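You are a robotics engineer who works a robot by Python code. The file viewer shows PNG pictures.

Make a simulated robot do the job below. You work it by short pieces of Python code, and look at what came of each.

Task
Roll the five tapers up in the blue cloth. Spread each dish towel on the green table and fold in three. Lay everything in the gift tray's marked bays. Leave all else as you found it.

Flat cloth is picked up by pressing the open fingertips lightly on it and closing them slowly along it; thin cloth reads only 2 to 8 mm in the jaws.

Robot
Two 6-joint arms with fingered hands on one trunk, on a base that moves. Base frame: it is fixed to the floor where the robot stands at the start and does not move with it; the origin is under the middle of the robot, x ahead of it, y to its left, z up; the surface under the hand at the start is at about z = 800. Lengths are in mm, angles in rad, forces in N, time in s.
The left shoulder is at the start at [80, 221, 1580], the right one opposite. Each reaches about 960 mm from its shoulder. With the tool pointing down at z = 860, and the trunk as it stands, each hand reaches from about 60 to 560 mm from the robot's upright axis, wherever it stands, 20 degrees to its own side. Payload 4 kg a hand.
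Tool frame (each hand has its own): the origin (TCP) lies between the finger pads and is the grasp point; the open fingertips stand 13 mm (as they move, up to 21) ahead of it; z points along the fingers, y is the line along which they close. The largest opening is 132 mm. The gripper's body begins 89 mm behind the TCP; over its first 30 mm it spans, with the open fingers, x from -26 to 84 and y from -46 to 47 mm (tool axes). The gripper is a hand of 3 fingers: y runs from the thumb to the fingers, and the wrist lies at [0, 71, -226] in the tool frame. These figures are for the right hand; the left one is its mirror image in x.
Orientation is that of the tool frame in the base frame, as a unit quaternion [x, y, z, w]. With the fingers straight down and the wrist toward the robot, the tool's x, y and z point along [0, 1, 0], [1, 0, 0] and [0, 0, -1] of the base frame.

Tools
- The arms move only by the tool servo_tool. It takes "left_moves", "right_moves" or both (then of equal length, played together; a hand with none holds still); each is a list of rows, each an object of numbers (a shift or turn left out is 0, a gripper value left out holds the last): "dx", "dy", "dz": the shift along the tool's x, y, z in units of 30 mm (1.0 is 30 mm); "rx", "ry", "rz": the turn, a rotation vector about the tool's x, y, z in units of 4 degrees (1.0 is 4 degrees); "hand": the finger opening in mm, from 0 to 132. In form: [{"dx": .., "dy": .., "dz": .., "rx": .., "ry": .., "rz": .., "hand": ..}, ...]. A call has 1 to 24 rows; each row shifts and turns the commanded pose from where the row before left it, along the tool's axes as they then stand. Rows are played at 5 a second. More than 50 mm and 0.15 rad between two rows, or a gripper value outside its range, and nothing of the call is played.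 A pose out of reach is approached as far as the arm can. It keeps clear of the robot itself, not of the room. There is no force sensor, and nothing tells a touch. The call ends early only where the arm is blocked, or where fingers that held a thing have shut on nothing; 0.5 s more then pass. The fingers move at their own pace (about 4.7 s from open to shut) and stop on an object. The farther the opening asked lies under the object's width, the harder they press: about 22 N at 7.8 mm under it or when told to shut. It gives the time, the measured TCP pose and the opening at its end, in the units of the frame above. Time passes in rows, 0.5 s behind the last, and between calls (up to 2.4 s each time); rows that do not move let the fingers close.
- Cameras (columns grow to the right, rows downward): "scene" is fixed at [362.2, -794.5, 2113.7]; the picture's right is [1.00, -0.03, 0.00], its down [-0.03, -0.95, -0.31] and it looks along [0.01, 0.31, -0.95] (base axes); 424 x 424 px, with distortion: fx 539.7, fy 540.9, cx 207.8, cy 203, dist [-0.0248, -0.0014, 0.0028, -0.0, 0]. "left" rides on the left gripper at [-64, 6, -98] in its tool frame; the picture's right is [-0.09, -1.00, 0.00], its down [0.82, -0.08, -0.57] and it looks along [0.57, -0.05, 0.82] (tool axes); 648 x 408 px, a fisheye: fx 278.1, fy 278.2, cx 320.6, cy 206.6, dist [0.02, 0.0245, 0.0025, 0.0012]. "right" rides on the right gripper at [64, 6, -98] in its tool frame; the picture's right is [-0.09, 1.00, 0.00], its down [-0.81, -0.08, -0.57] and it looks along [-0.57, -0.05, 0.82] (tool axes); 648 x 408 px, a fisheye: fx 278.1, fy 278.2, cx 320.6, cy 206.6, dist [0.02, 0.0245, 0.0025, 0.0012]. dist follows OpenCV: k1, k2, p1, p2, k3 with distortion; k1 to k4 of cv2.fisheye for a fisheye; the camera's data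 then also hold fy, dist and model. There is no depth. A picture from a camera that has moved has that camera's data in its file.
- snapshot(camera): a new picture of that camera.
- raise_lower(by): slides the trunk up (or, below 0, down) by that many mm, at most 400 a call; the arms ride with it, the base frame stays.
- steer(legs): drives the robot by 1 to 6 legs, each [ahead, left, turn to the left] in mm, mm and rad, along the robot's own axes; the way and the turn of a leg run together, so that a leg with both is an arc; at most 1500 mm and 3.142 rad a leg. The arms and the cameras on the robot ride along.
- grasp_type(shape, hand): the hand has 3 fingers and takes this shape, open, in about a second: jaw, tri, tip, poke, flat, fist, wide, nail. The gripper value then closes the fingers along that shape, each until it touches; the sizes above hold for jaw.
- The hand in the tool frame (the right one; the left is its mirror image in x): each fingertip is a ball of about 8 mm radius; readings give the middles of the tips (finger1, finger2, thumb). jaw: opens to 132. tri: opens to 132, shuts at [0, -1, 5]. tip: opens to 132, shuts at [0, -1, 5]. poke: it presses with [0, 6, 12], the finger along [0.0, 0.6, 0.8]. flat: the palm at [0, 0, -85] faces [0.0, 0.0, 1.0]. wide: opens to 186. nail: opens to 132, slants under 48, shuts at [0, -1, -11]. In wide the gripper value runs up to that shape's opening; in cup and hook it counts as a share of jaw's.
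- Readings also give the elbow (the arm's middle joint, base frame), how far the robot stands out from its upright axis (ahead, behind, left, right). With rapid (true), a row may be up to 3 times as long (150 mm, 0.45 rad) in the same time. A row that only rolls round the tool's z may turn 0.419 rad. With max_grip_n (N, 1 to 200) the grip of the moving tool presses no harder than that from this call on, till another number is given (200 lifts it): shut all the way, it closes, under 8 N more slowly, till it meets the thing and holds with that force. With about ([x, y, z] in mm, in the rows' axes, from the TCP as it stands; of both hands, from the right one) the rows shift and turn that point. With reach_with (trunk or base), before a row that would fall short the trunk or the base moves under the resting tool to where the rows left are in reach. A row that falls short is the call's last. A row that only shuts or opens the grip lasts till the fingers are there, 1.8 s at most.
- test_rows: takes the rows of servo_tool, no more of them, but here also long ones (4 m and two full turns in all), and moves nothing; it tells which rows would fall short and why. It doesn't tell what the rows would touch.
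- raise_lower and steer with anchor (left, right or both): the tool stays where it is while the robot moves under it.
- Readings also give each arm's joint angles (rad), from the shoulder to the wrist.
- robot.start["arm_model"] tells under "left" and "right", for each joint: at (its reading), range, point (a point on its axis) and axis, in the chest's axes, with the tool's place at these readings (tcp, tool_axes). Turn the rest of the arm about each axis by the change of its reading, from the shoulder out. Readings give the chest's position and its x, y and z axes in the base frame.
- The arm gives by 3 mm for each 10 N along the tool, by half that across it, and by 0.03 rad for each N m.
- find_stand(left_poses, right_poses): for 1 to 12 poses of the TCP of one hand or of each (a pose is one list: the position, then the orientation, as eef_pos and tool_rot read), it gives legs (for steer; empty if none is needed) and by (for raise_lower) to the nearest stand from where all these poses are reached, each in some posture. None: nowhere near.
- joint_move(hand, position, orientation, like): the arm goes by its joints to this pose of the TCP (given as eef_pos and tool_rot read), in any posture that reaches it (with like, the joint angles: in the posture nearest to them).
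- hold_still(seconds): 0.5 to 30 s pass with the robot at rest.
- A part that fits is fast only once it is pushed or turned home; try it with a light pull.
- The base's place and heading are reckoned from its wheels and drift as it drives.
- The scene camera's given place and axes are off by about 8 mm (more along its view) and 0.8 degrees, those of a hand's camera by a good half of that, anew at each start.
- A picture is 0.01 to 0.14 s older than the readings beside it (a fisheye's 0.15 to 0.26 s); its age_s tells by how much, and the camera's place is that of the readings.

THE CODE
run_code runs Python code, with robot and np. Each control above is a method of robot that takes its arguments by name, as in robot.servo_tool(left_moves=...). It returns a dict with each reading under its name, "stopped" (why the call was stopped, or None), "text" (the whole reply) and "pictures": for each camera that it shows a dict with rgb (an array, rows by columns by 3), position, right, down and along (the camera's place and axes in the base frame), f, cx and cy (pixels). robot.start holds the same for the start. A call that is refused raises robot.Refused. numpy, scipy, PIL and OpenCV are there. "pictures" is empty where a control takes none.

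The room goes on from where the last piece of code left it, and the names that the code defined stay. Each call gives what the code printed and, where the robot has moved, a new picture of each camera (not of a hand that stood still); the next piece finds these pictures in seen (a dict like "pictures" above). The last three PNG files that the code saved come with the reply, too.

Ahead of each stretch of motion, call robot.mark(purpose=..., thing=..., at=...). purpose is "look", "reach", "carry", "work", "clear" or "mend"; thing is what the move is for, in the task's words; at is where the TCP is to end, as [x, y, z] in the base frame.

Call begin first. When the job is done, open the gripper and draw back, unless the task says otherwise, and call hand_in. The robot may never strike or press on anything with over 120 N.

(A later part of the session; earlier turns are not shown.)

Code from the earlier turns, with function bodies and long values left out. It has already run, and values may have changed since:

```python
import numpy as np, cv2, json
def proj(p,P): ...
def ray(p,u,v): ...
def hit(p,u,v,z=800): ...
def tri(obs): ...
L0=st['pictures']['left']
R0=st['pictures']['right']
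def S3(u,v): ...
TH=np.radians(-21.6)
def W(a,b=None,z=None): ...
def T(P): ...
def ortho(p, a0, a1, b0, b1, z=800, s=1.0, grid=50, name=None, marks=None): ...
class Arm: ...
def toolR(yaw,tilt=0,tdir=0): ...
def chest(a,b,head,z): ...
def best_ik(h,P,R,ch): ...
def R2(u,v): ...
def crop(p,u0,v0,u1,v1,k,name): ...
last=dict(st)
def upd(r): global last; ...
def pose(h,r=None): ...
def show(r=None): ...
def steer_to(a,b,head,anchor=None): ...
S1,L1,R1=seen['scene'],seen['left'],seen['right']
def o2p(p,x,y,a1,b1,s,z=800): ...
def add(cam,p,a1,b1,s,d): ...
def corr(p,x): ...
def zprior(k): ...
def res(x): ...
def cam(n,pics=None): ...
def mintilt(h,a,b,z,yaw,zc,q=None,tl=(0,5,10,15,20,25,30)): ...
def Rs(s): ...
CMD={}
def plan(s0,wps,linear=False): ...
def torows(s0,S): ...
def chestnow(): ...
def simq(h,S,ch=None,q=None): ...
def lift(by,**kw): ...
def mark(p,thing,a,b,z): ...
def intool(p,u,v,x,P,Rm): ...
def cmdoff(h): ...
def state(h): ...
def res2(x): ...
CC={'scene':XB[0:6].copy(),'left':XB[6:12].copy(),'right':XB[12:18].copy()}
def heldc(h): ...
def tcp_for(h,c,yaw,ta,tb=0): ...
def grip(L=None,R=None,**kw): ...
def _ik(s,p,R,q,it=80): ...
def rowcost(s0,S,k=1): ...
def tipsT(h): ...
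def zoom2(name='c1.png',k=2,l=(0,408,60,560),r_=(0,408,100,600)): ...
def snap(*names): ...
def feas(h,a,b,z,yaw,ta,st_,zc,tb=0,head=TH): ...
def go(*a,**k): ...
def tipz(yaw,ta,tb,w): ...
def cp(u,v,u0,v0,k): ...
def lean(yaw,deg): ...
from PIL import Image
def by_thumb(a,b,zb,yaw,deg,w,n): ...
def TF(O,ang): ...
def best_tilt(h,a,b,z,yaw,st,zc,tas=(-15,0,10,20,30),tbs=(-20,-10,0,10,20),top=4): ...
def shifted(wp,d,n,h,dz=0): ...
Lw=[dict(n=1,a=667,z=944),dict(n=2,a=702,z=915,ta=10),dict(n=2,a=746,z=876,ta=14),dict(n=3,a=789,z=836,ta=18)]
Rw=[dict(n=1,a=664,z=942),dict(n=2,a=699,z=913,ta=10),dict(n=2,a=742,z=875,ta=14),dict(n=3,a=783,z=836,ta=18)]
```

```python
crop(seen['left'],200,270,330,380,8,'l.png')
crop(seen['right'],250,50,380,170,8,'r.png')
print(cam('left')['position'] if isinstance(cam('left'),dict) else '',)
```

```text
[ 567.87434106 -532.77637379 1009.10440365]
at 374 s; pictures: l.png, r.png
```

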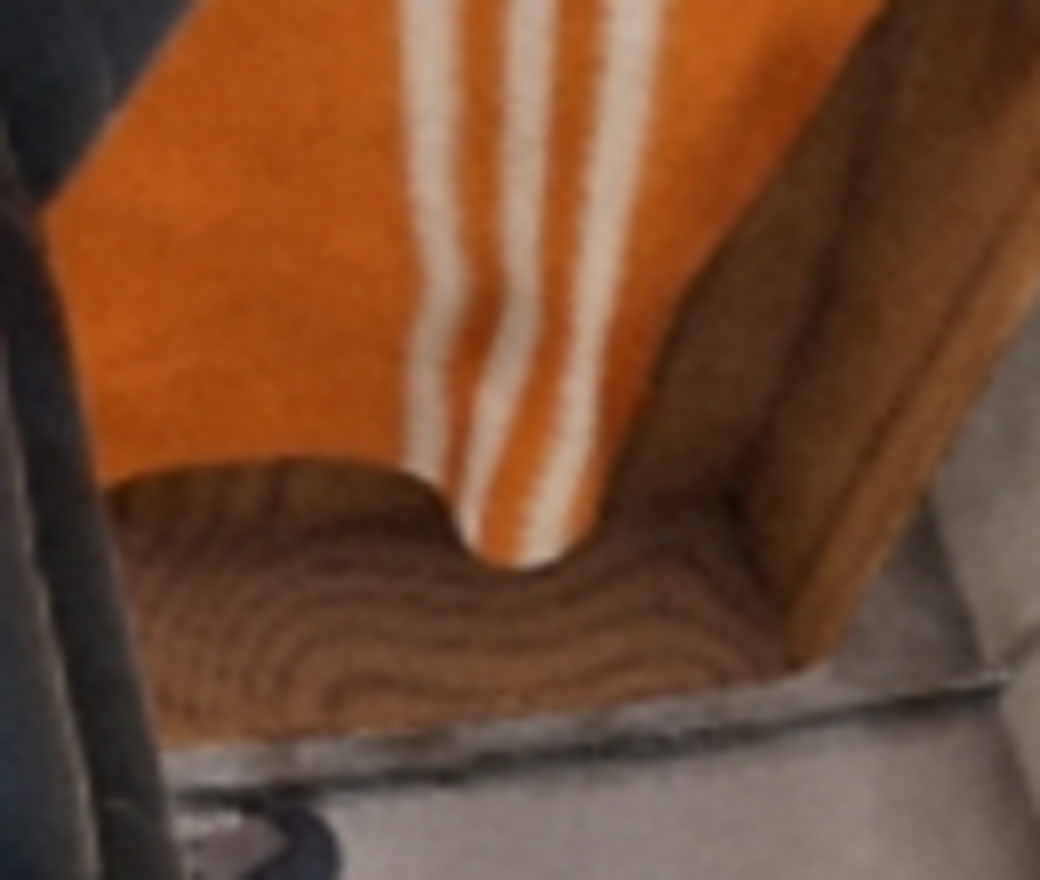

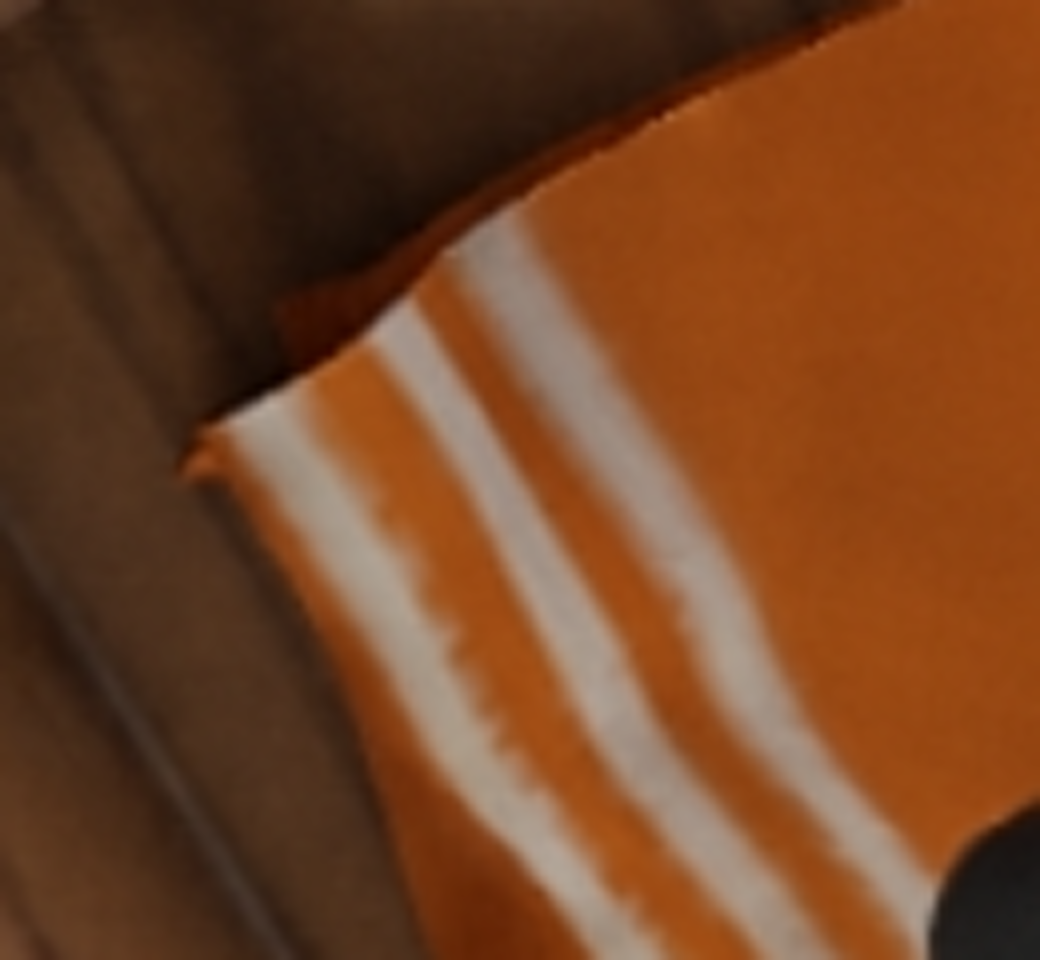

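```python
mark('work','orange dish towel: pat the corner flat',797,-618,826)
go(R=[dict(n=5,a=795,b=-618,z=862,h=12,ta=14),dict(n=4,a=797,z=825.5),dict(n=1),dict(n=4,a=770,z=905)])
snap('right','left','scene')
crop(seen['left'],200,270,330,380,8,'l.png')
ortho(cam('right'),600,900,-720,-380,z=812,s=3,name='r.png')
ortho(cam('scene'),260,920,100,560,z=815,s=2,name='s.png')
```

```text
at 377 s; pictures: scene, right, l.png, r.png, s.png
```

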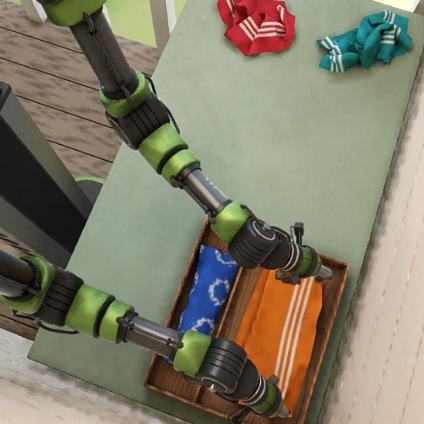

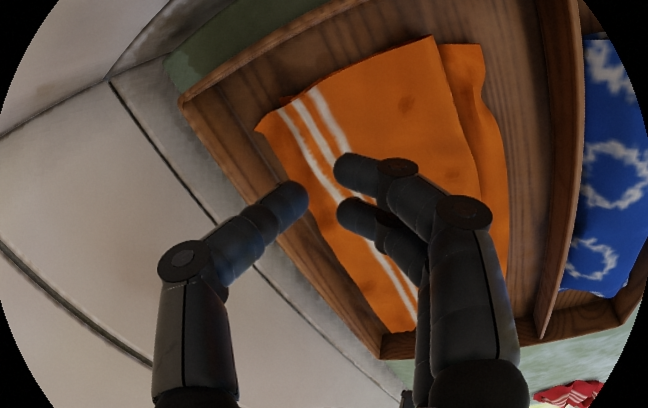

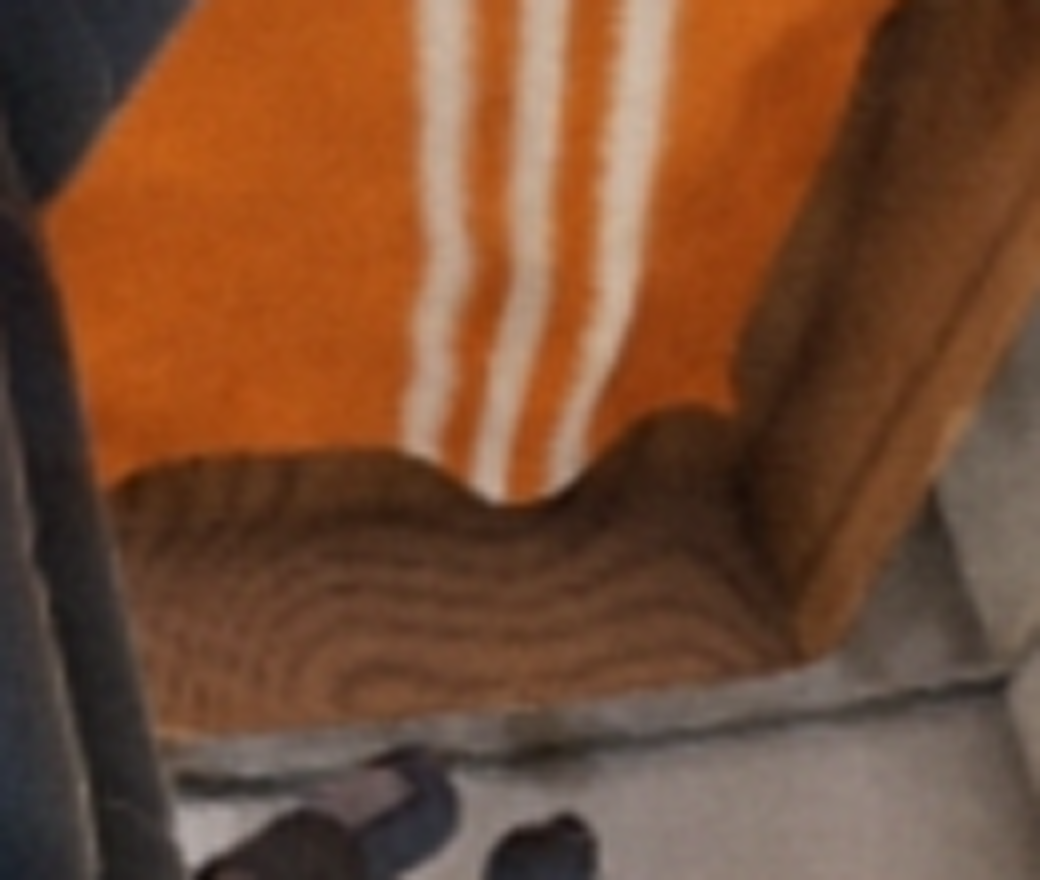

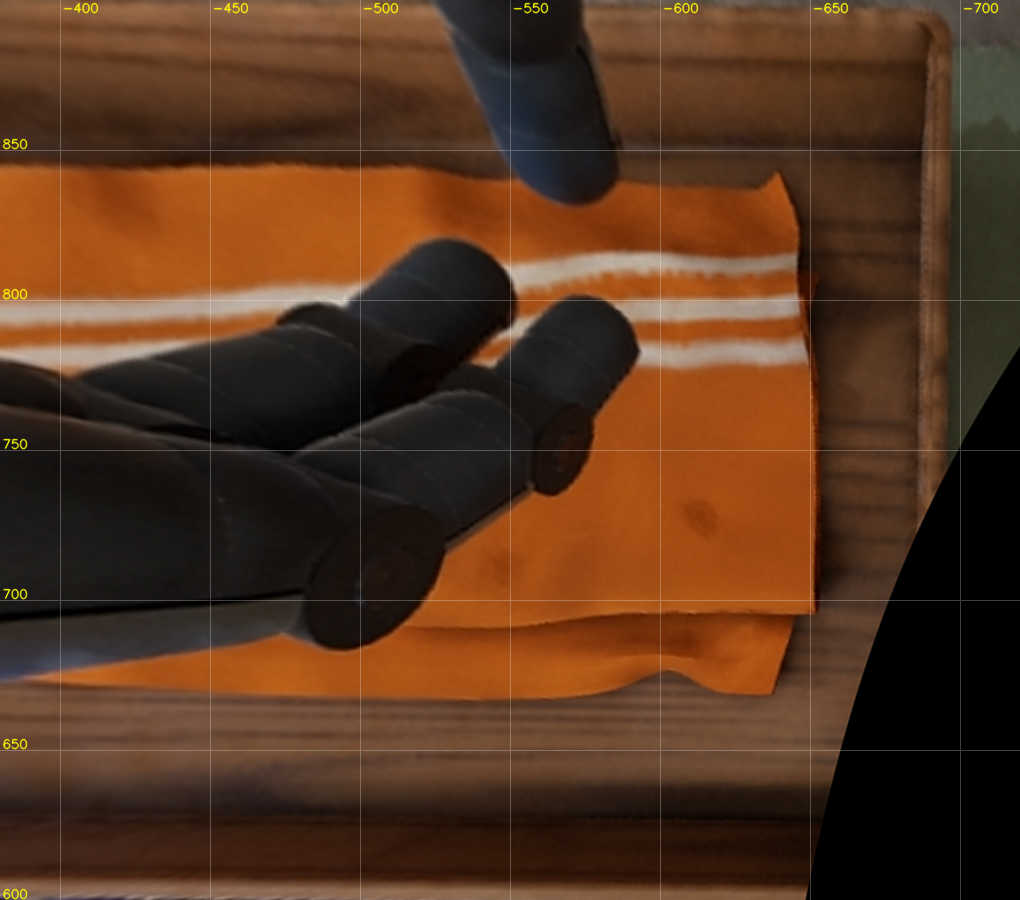

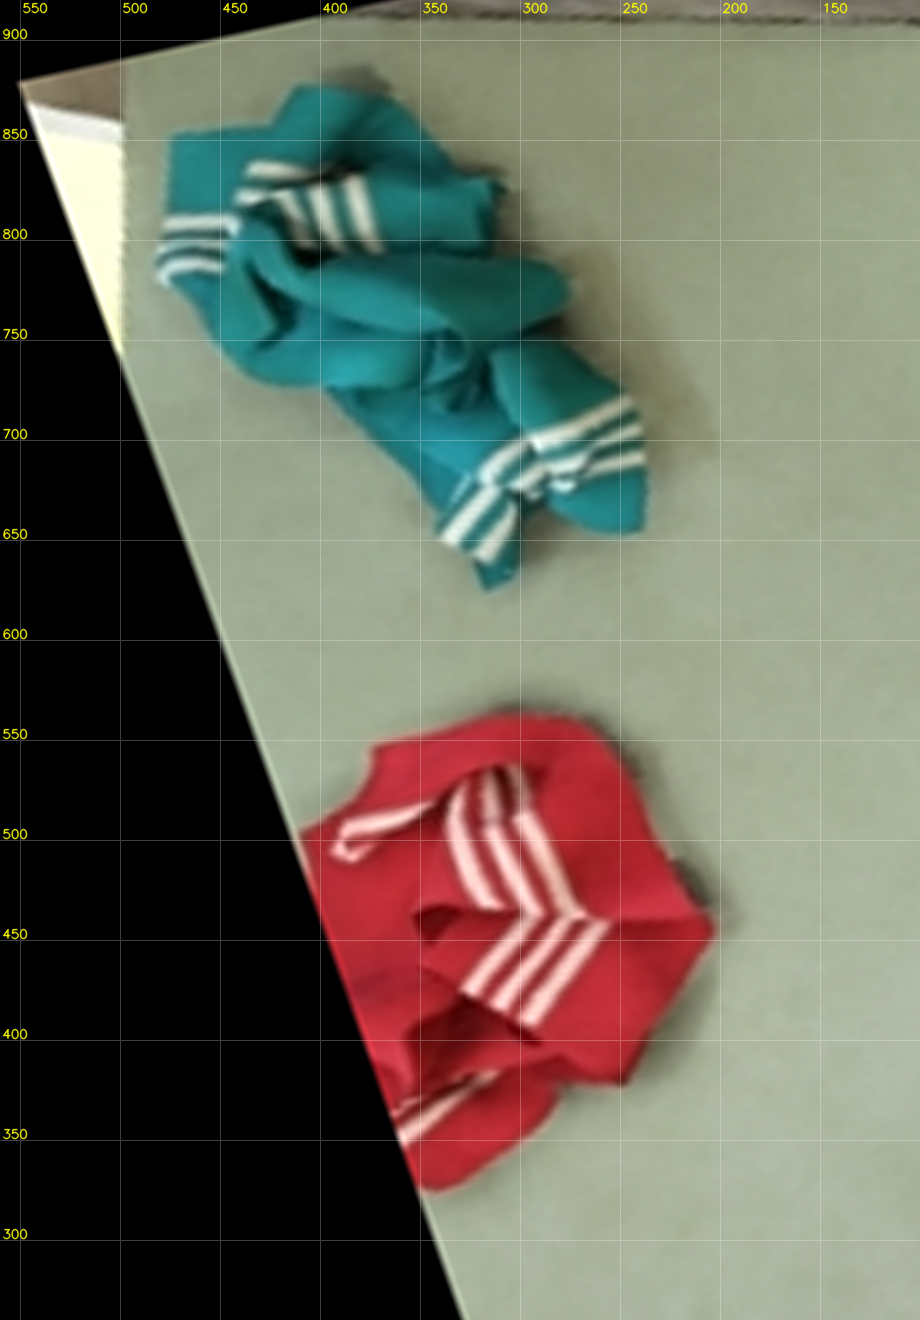

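```python
print({k:v for k,v in last.items() if 'out' in k or 'elbow' in k})
mark('reach','teal dish towel',590,275,1025)
go(L=[dict(n=3,a=700,b=-310,z=935,ta=12),dict(n=7,a=590,b=-80,z=925,yaw=-160,ta=0,h=42)],R=[dict(n=3,a=700,b=-560,z=935,ta=12),dict(n=7,a=590,b=-330,z=925,yaw=160,ta=0,h=42)])
lift(105)
print({k:v for k,v in last.items() if 'out' in k or 'elbow' in k})
steer_to(142,110,TH);CMD.clear()
show()
print({k:v for k,v in last.items() if 'out' in k or 'elbow' in k})
snap('right','left','scene')
Image.fromarray(seen['right']['rgb']).resize((1296,816),Image.LANCZOS).save('r.png')
Image.fromarray(seen['left']['rgb']).resize((1296,816),Image.LANCZOS).save('l.png')
```

```text
{'left_elbow': [238.0, -304.0, 1116.0], 'right_elbow': [71.0, -648.0, 1103.0], "right joints allow a turn about the tool's z of": [2.269, -0.175], 'stands out': [680.0, 290.0, 320.0, 350.0]}
{'left_elbow': [121.0, -193.0, 1200.0], 'right_elbow': [53.0, -593.0, 1203.0], 'stands out': [520.0, 290.0, 360.0, 320.0]}
left T [ 590.7  393.4 1029.5] yaw -160.0 z [ 0. -0. -1.] w 43.4 q [0.087, -0.202, 2.049, -0.18, -1.166, -2.875]
right T [ 592.1  142.7 1029.7] yaw 160.2 z [ 0. -0. -1.] w 43.2 q [-0.724, 0.063, 1.772, -0.606, -1.473, -2.119]
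t 385.3 base [174.6, 55.2, -0.377] chest [180.0, 59.9, 1575.1] stopped None
{'left_elbow': [294.0, 243.0, 1200.0], 'right_elbow': [227.0, -158.0, 1203.0], 'stands out': [520.0, 290.0, 360.0, 320.0]}
at 385 s; pictures: scene, right, left, r.png, l.png
```

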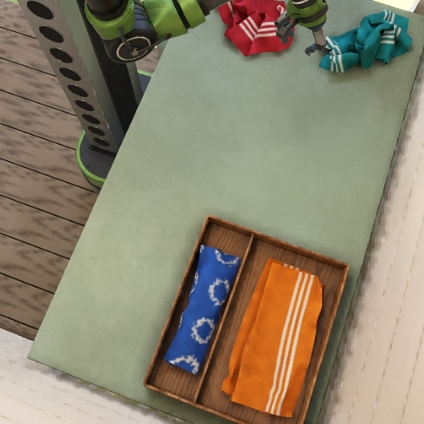

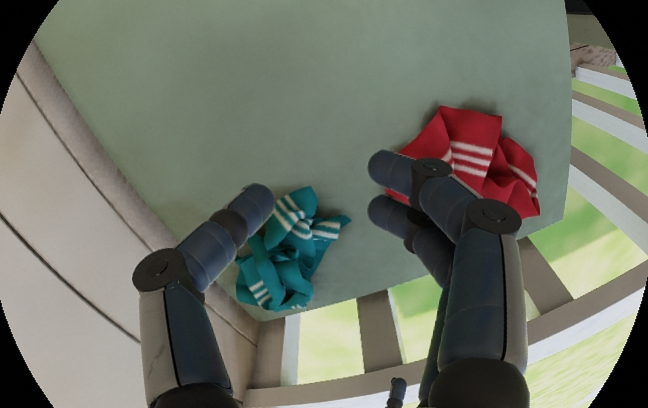

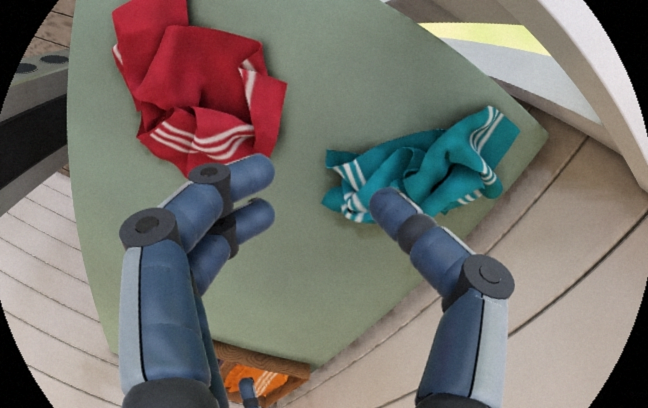

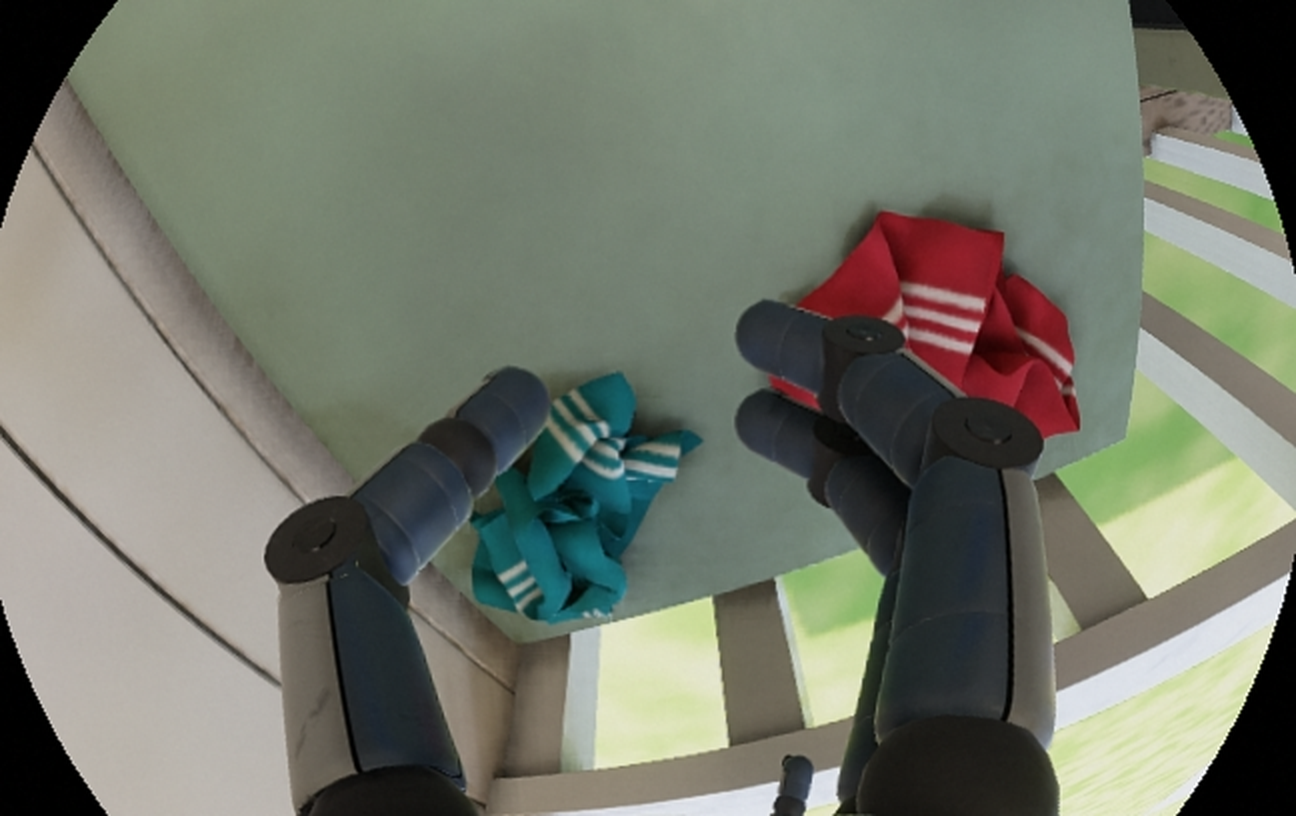

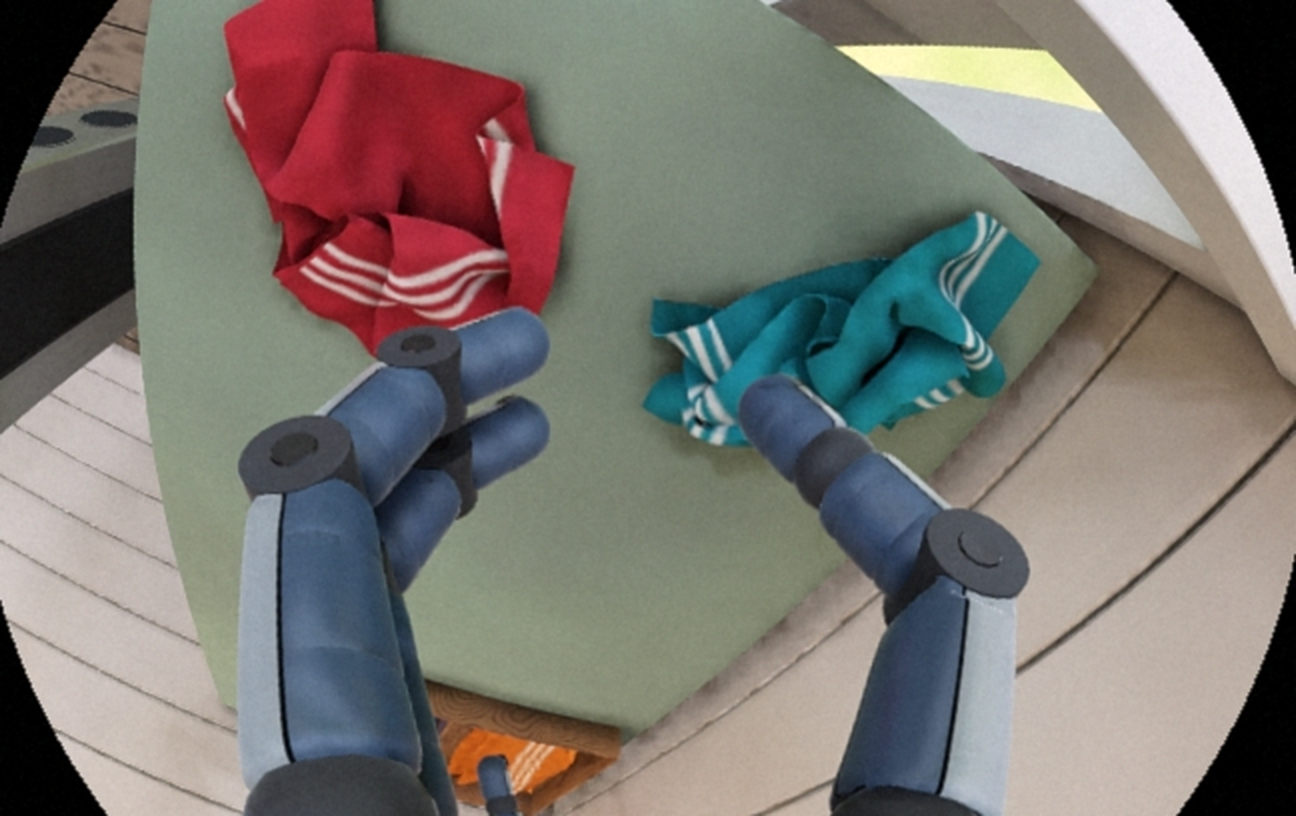

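```python
L2,R2,S2=cam('left'),cam('right'),cam('scene')
crop(seen['left'],305,90,535,240,6,'l.png')
crop(seen['right'],225,170,365,320,7,'r.png')
crop(seen['left'],100,0,300,190,6,'s.png')
```

```text
at 385 s; pictures: l.png, r.png, s.png
```

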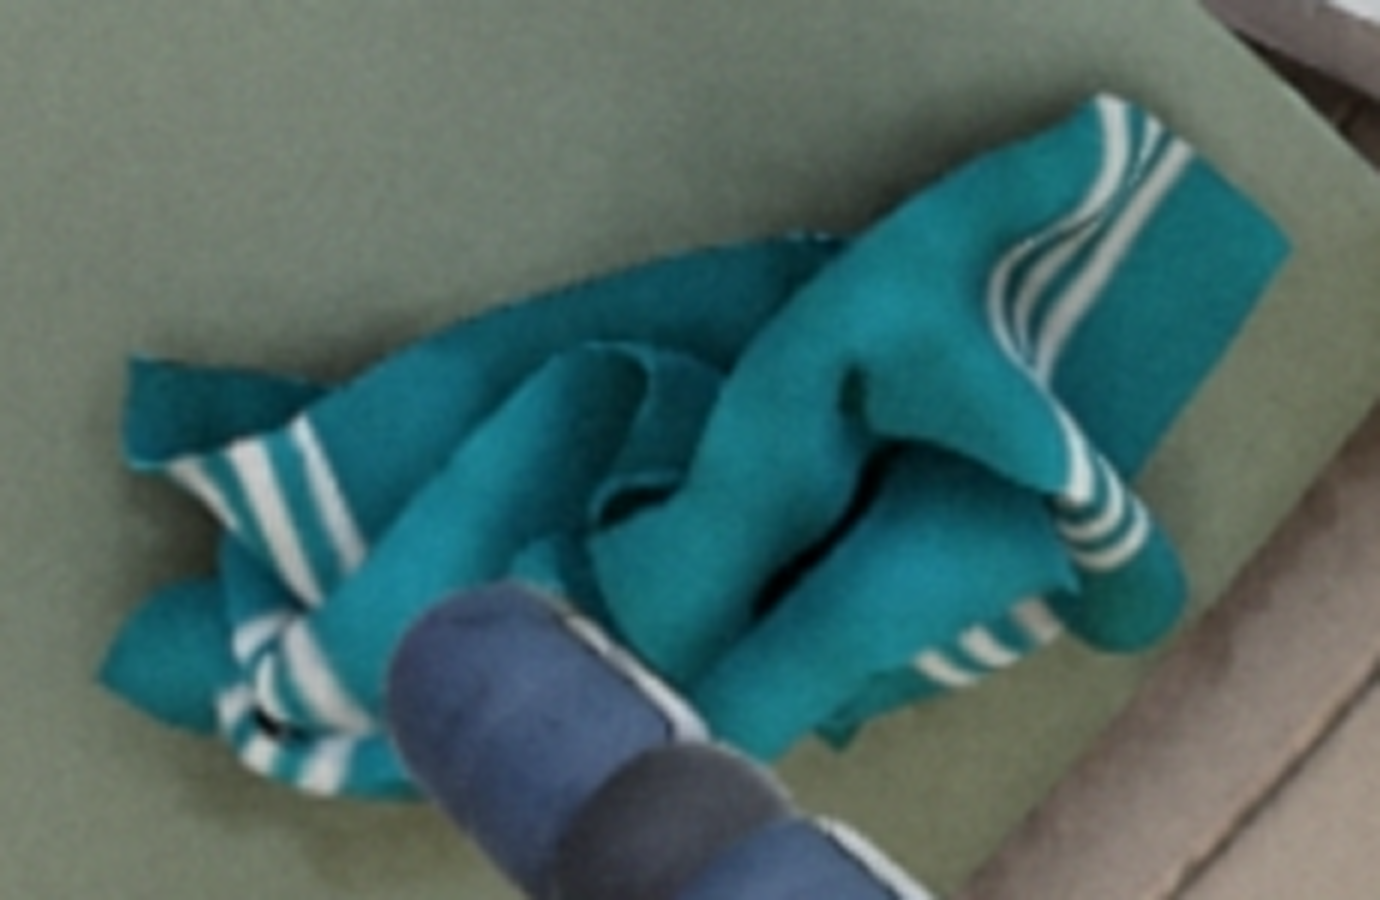

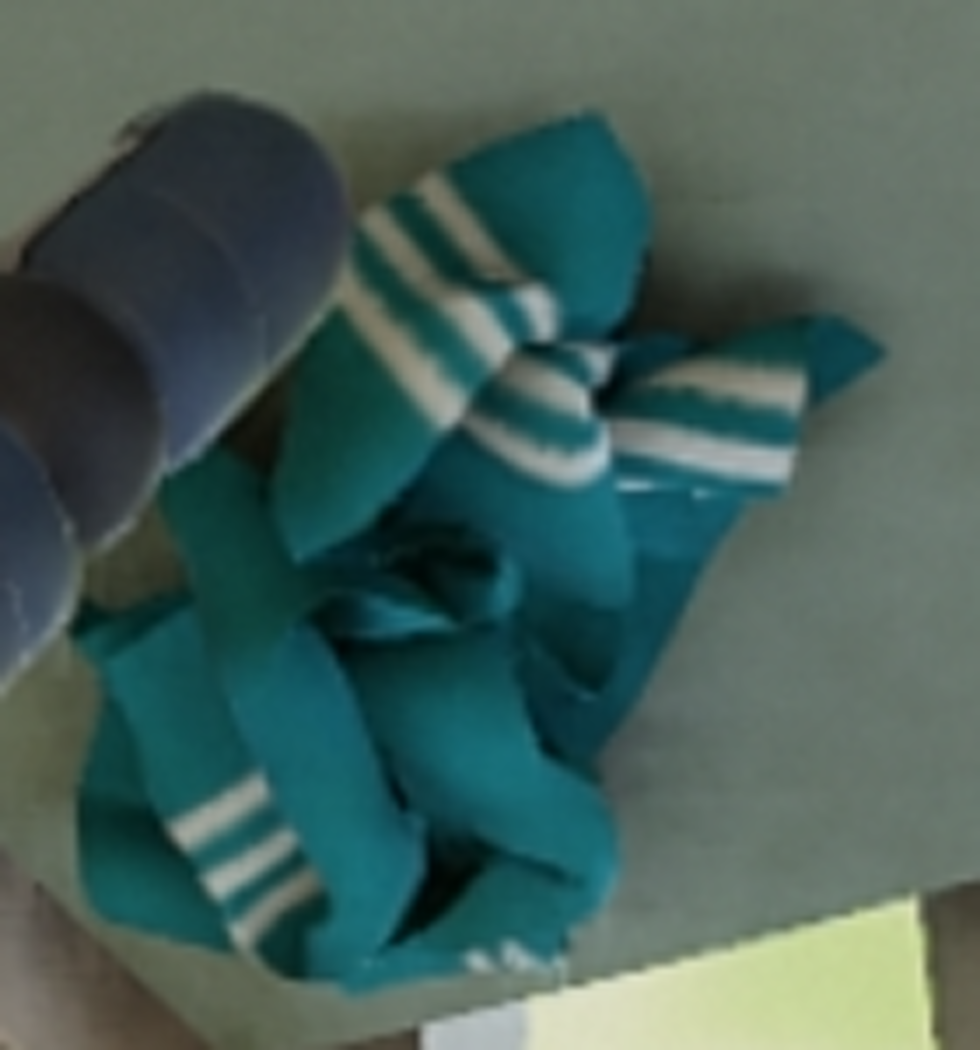

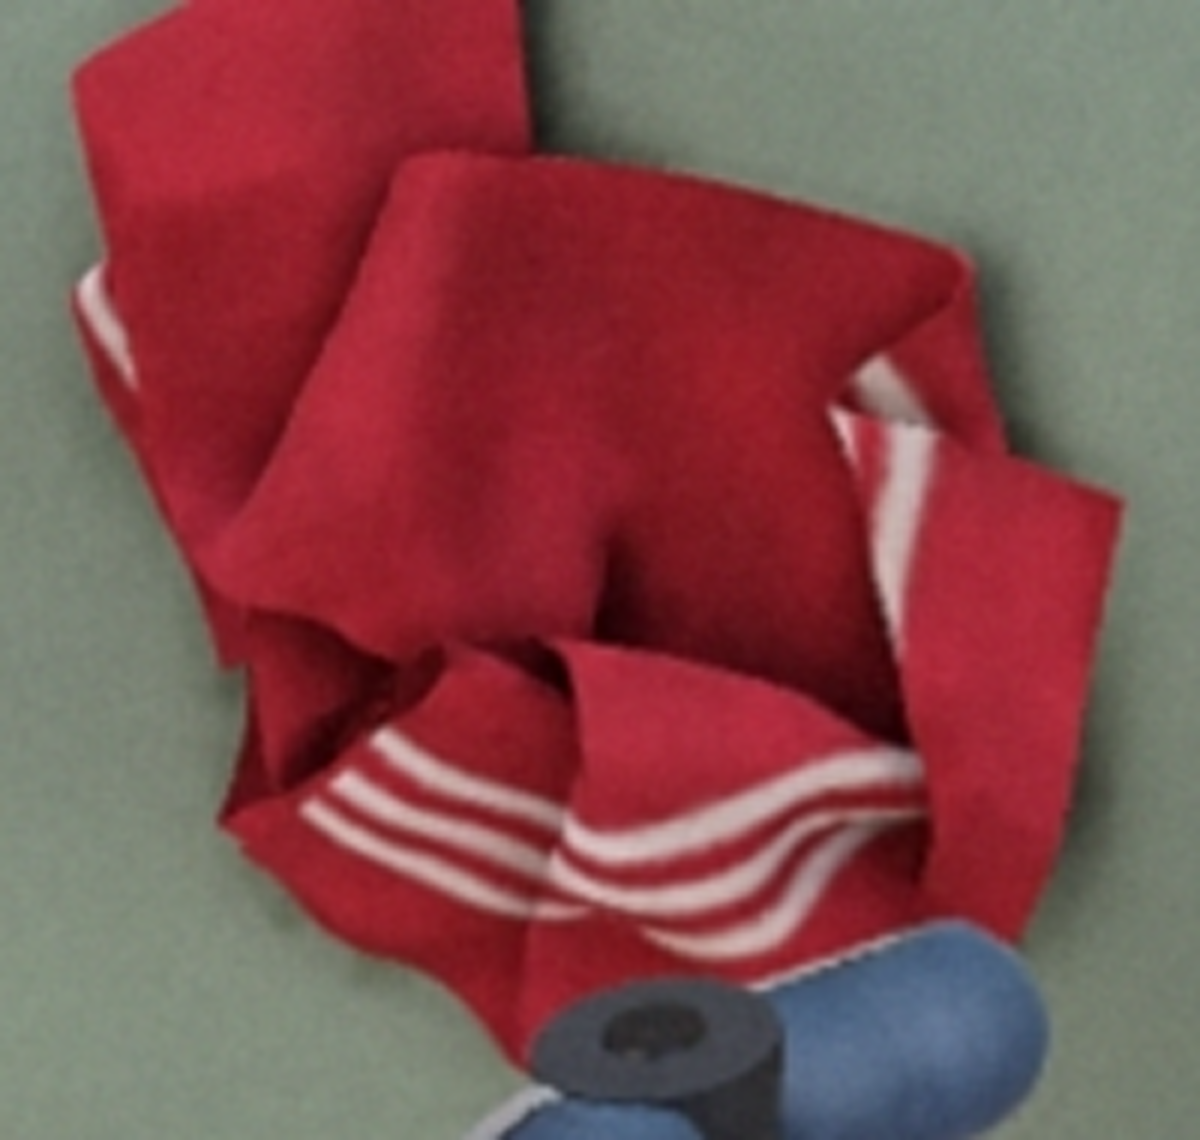

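```python
def Lp(u,v): return (L2,)+tuple(cp(u,v,305,90,6))
def Rp(u,v): return (R2,)+tuple(cp(u,v,225,170,7))
def Lr(u,v): return (L2,)+tuple(cp(u,v,100,0,6))
print('C1',tri([Lp(97,680),Rp(598,112)]))
print('C2',tri([Lp(133,355),Rp(885,352)]))
print('C2 top',tri([Lp(133,467),Rp(825,315)]))
print('C2 stripe1',tri([Lp(180,463),Rp(805,393)]))
print('C2 stripe2',tri([Lp(248,447),Rp(795,462)]))
print('C1 stripe1',tri([Lp(228,715),Rp(430,182)]),'2',tri([Lp(258,765),Rp(372,213)]))
print('RC1',tri([Lr(222,822),(R2,501,116.5)]))
print('R mid',tri([Lr(522,1068),(R2,440,106)]))
print('RC2',hit(*Lr(1122,500),803))
ortho(L2,580,760,200,400,z=805,s=5,name='l.png')
ortho(R2,580,760,200,400,z=805,s=5,name='r.png')
ortho(S2,580,760,200,400,z=805,s=5,name='s.png')
```

```text
C1 (array([704.0160618 ,  -8.5637155 , 802.04931334]), [array([-1.4, -0.8]), array([-1.5,  0.9])])
C2 (array([706.06890286,  75.82138559, 802.44246922]), [array([-1.6, -0.8]), array([-1.4,  0.7])])
C2 top (array([705.97908798,  54.13724702, 810.76983539]), [array([-2.9, -1.5]), array([-2.5,  1.4])])
C2 stripe1 (array([716.55477694,  60.11187416, 820.49504507]), [array([-1.8, -1. ]), array([-1.6,  0.9])])
C2 stripe2 (array([728.74401316,  68.10739246, 826.20827454]), [array([-2.4, -1.4]), array([-2. ,  1.2])])
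C1 stripe1 (array([739.03984354, -20.73196892, 798.12483697]), [array([-0.1, -0. ]), array([-0.1,  0. ])]) 2 (array([746.78101188, -28.02489412, 808.33263781]), [array([0., 0.]), array([ 0., -0.])])
RC1 (array([447.44652706,  93.4150432 , 816.34384837]), [array([-1.4, -0.1]), array([-1.4,  0.2])])
R mid (array([508.03246022,  26.54863543, 808.22442834]), [array([-2.7, -0.5]), array([-3.1,  0.8])])
RC2 [655.65046198 156.6217078  803.        ]
at 385 s; pictures: l.png, r.png, s.png
```

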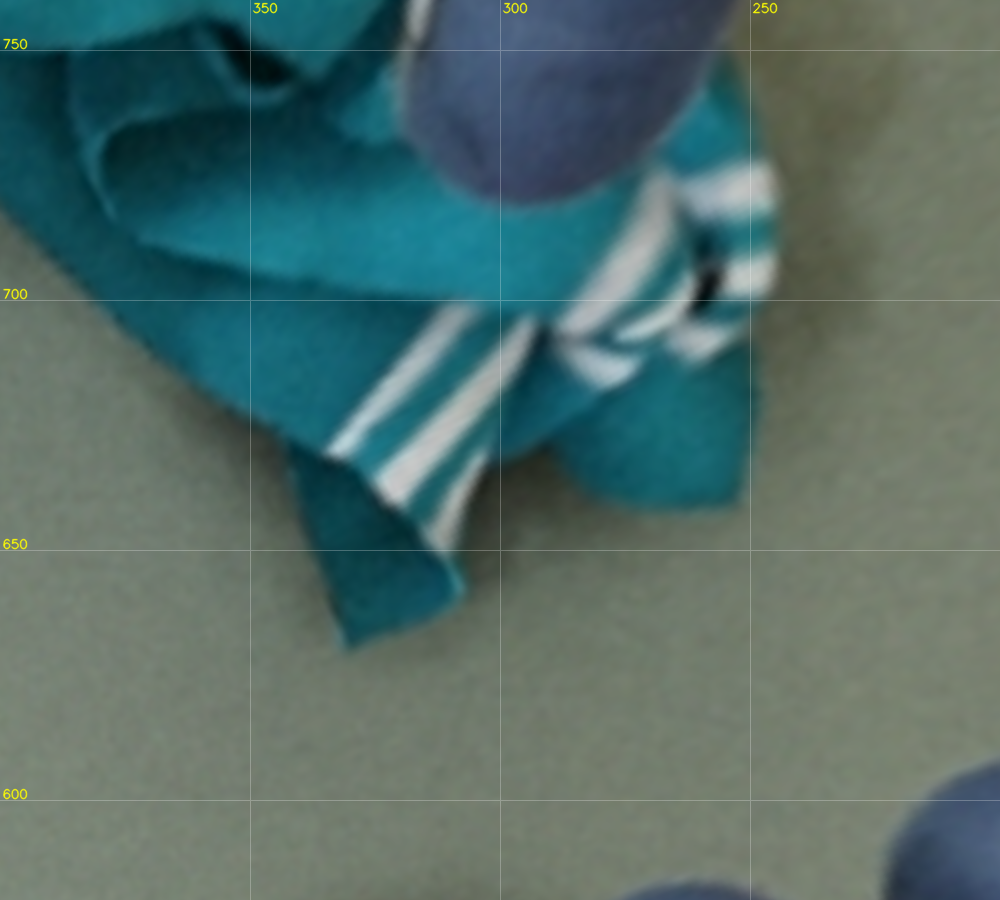

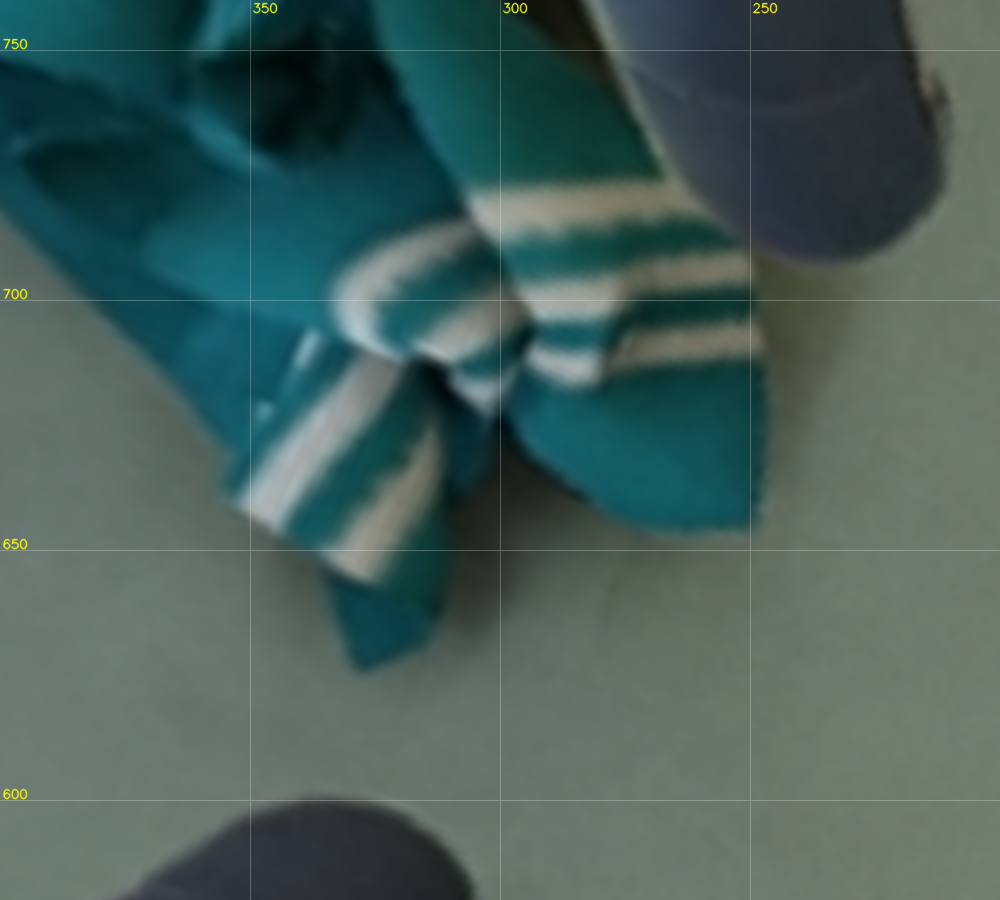

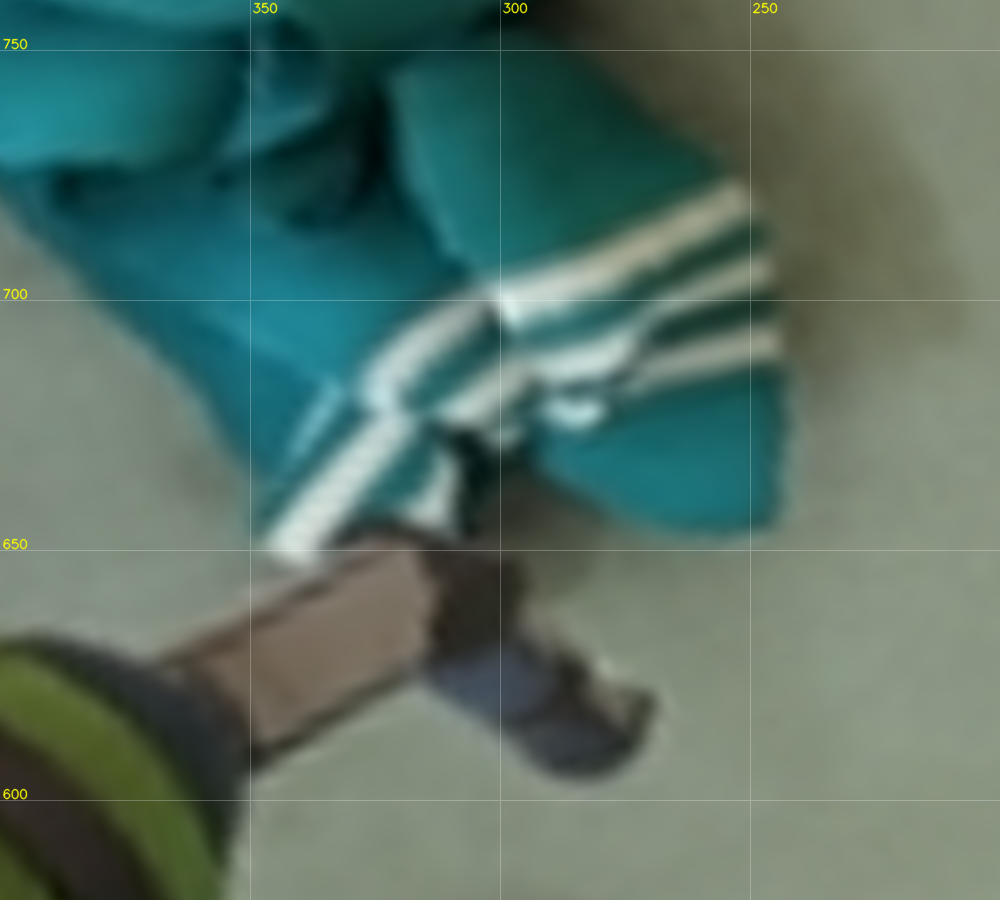

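```python
ortho(L2,460,620,260,440,z=803,s=5,name='l.png')
ortho(R2,330,520,170,350,z=812,s=5,name='r.png')
ortho(L2,330,520,170,350,z=812,s=5,name='s.png')
print(T(tri([Lr(222,822),(R2,501,116.5)])[0]),T(tri([Lr(522,1068),(R2,440,106)])[0]))
st=(142,-60)
for yaw in (100,125):
  for p in [(745,-180,1300),(815,-180,1280),(620,-180,1075),(410,-180,866),(362,-180,820)]:
    print(yaw,p,best_tilt('right',*p,yaw,st,1580,tas=(-20,0,15,30,45),tbs=(10,20),top=2))
```

```text
[381.63688856 251.57116322 816.34384837] [462.58343104 211.70351912 808.22442834]
100 (745, -180, 1300) ([(0.32, 45, 20), (0.3, 45, 10)], [(0.3, 45, 10), (0.32, 45, 20)])
100 (815, -180, 1280) ([(0.45, 45, 20), (0.42, 45, 10)], [(0.2, 30, 10), (0.21, 30, 20), (0.42, 45, 10)])
100 (620, -180, 1075) ([(0.51, 45, 10), (0.47, 45, 20)], [(0.24, 15, 10), (0.09, 0, 20), (0.31, 15, 20)])
100 (410, -180, 866) ([(0.63, 0, 20), (0.59, 15, 20)], [(0.45, 0, 10), (0.54, 15, 10), (0.63, 0, 20)])
100 (362, -180, 820) ([(0.66, 0, 20), (0.58, 15, 20)], [(0.53, 0, 10), (0.54, 15, 10), (0.66, 0, 20)])
125 (745, -180, 1300) ([(0.35, 30, 20), (0.35, 30, 10)], [(0.12, 15, 10), (0.11, 15, 20), (0.35, 30, 10)])
125 (815, -180, 1280) ([(0.56, 45, 10), (0.53, 45, 20)], [(0.11, 0, 10), (0.27, 15, 10), (0.1, 0, 20)])
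125 (620, -180, 1075) ([(0.53, 45, 10), (0.5, 15, 10)], [(0.31, 0, 10), (0.5, 15, 10), (0.37, 0, 20)])
125 (410, -180, 866) ([(0.69, 0, 10), (0.65, -20, 20)], [(0.69, 0, 10), (0.61, 15, 10), (0.63, 0, 20)])
125 (362, -180, 820) ([(0.76, -20, 20), (0.66, 0, 10)], [(0.66, 0, 10), (0.61, 15, 10), (0.6, 0, 20)])
at 385 s; pictures: l.png, r.png, s.png
```

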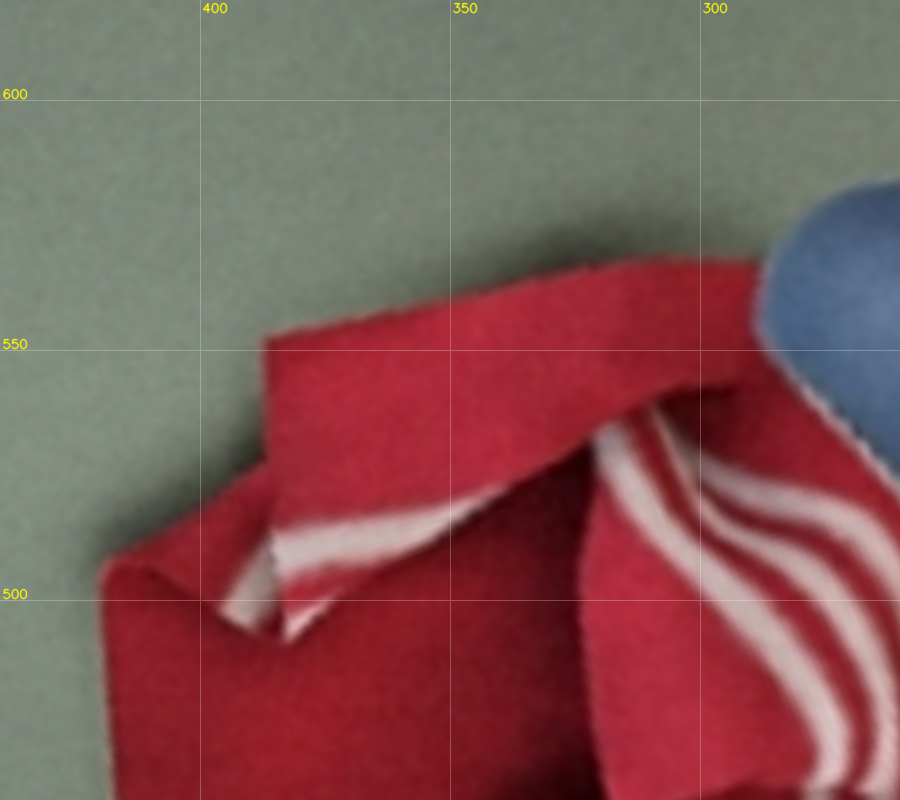

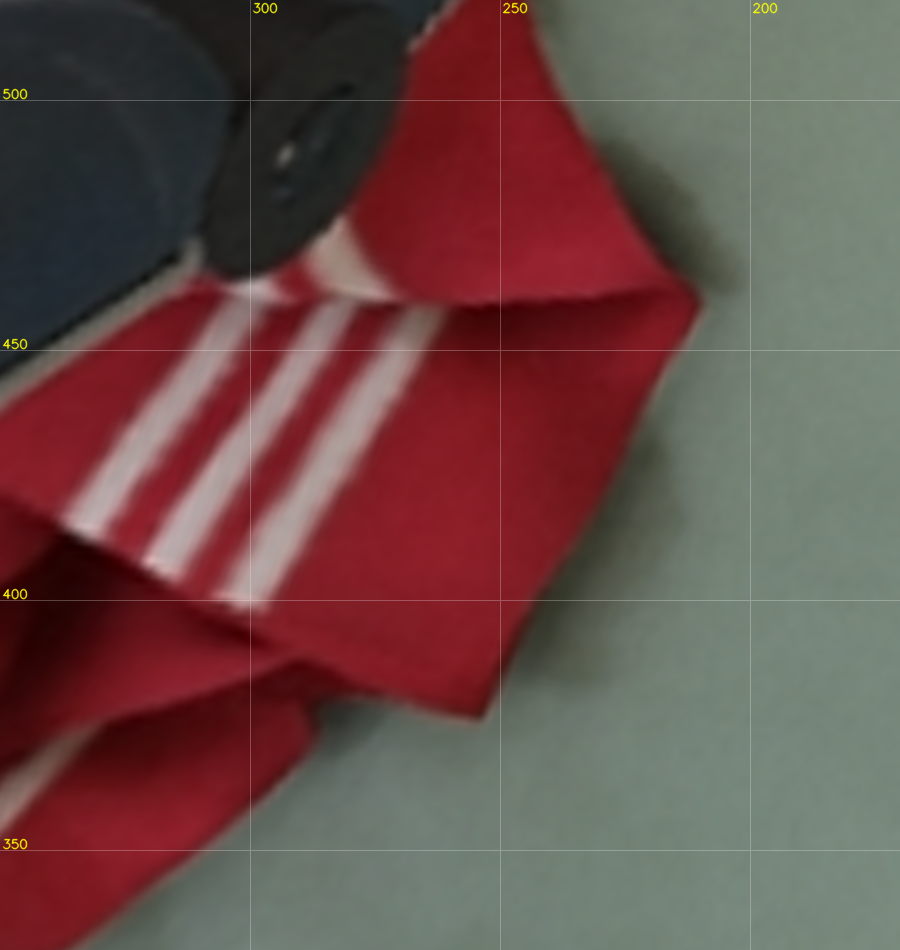

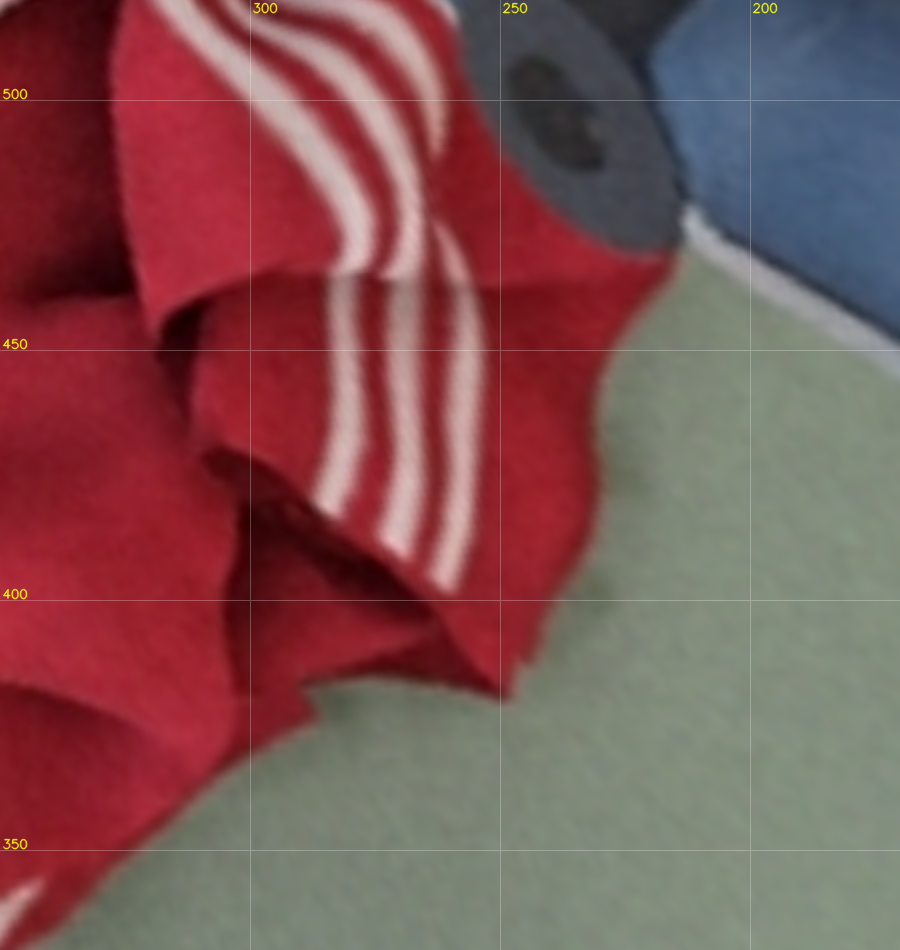

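```python
def view(c,P,half,k,name):
    uv=np.array(proj(c,W(*P))).ravel();u,v=int(uv[0]),int(uv[1]);H,Wd=c['rgb'].shape[:2]
    box=(max(u-half,0),max(v-half,0),min(u+half,Wd),min(v+half,H));print(name,box,T(c['position']).round())
    if box[2]>box[0] and box[3]>box[1]: crop(c,*box,k,name)
for nm,c in (('L0',corr(L0,CC['left'])),('L1',corr(L1,CC['left'])),('R0',corr(R0,CC['right'])),('R1',corr(R1,CC['right']))):
    print(nm,T(c['position']).round(),np.array(proj(c,W(440,320,820))).round())
crop(R2,380,90,550,230,7,'r.png')
view(corr(L0,CC['left']),(440,320,820),120,5,'l.png')
view(corr(L1,CC['left']),(440,320,820),120,5,'s.png')
```

```text
L0 [ 569.  117. 1087.] [339. 237.]
L1 [ 575. -171. 1086.] [364. 335.]
R0 [ 543. -229. 1019.] [-10000.   -598.]
R1 [ 424. -485. 1020.] [-10000.   -749.]
l.png (218, 117, 458, 357) [ 569.  117. 1087.]
s.png (243, 215, 483, 408) [ 575. -171. 1086.]
at 385 s; pictures: r.png, l.png, s.png
```

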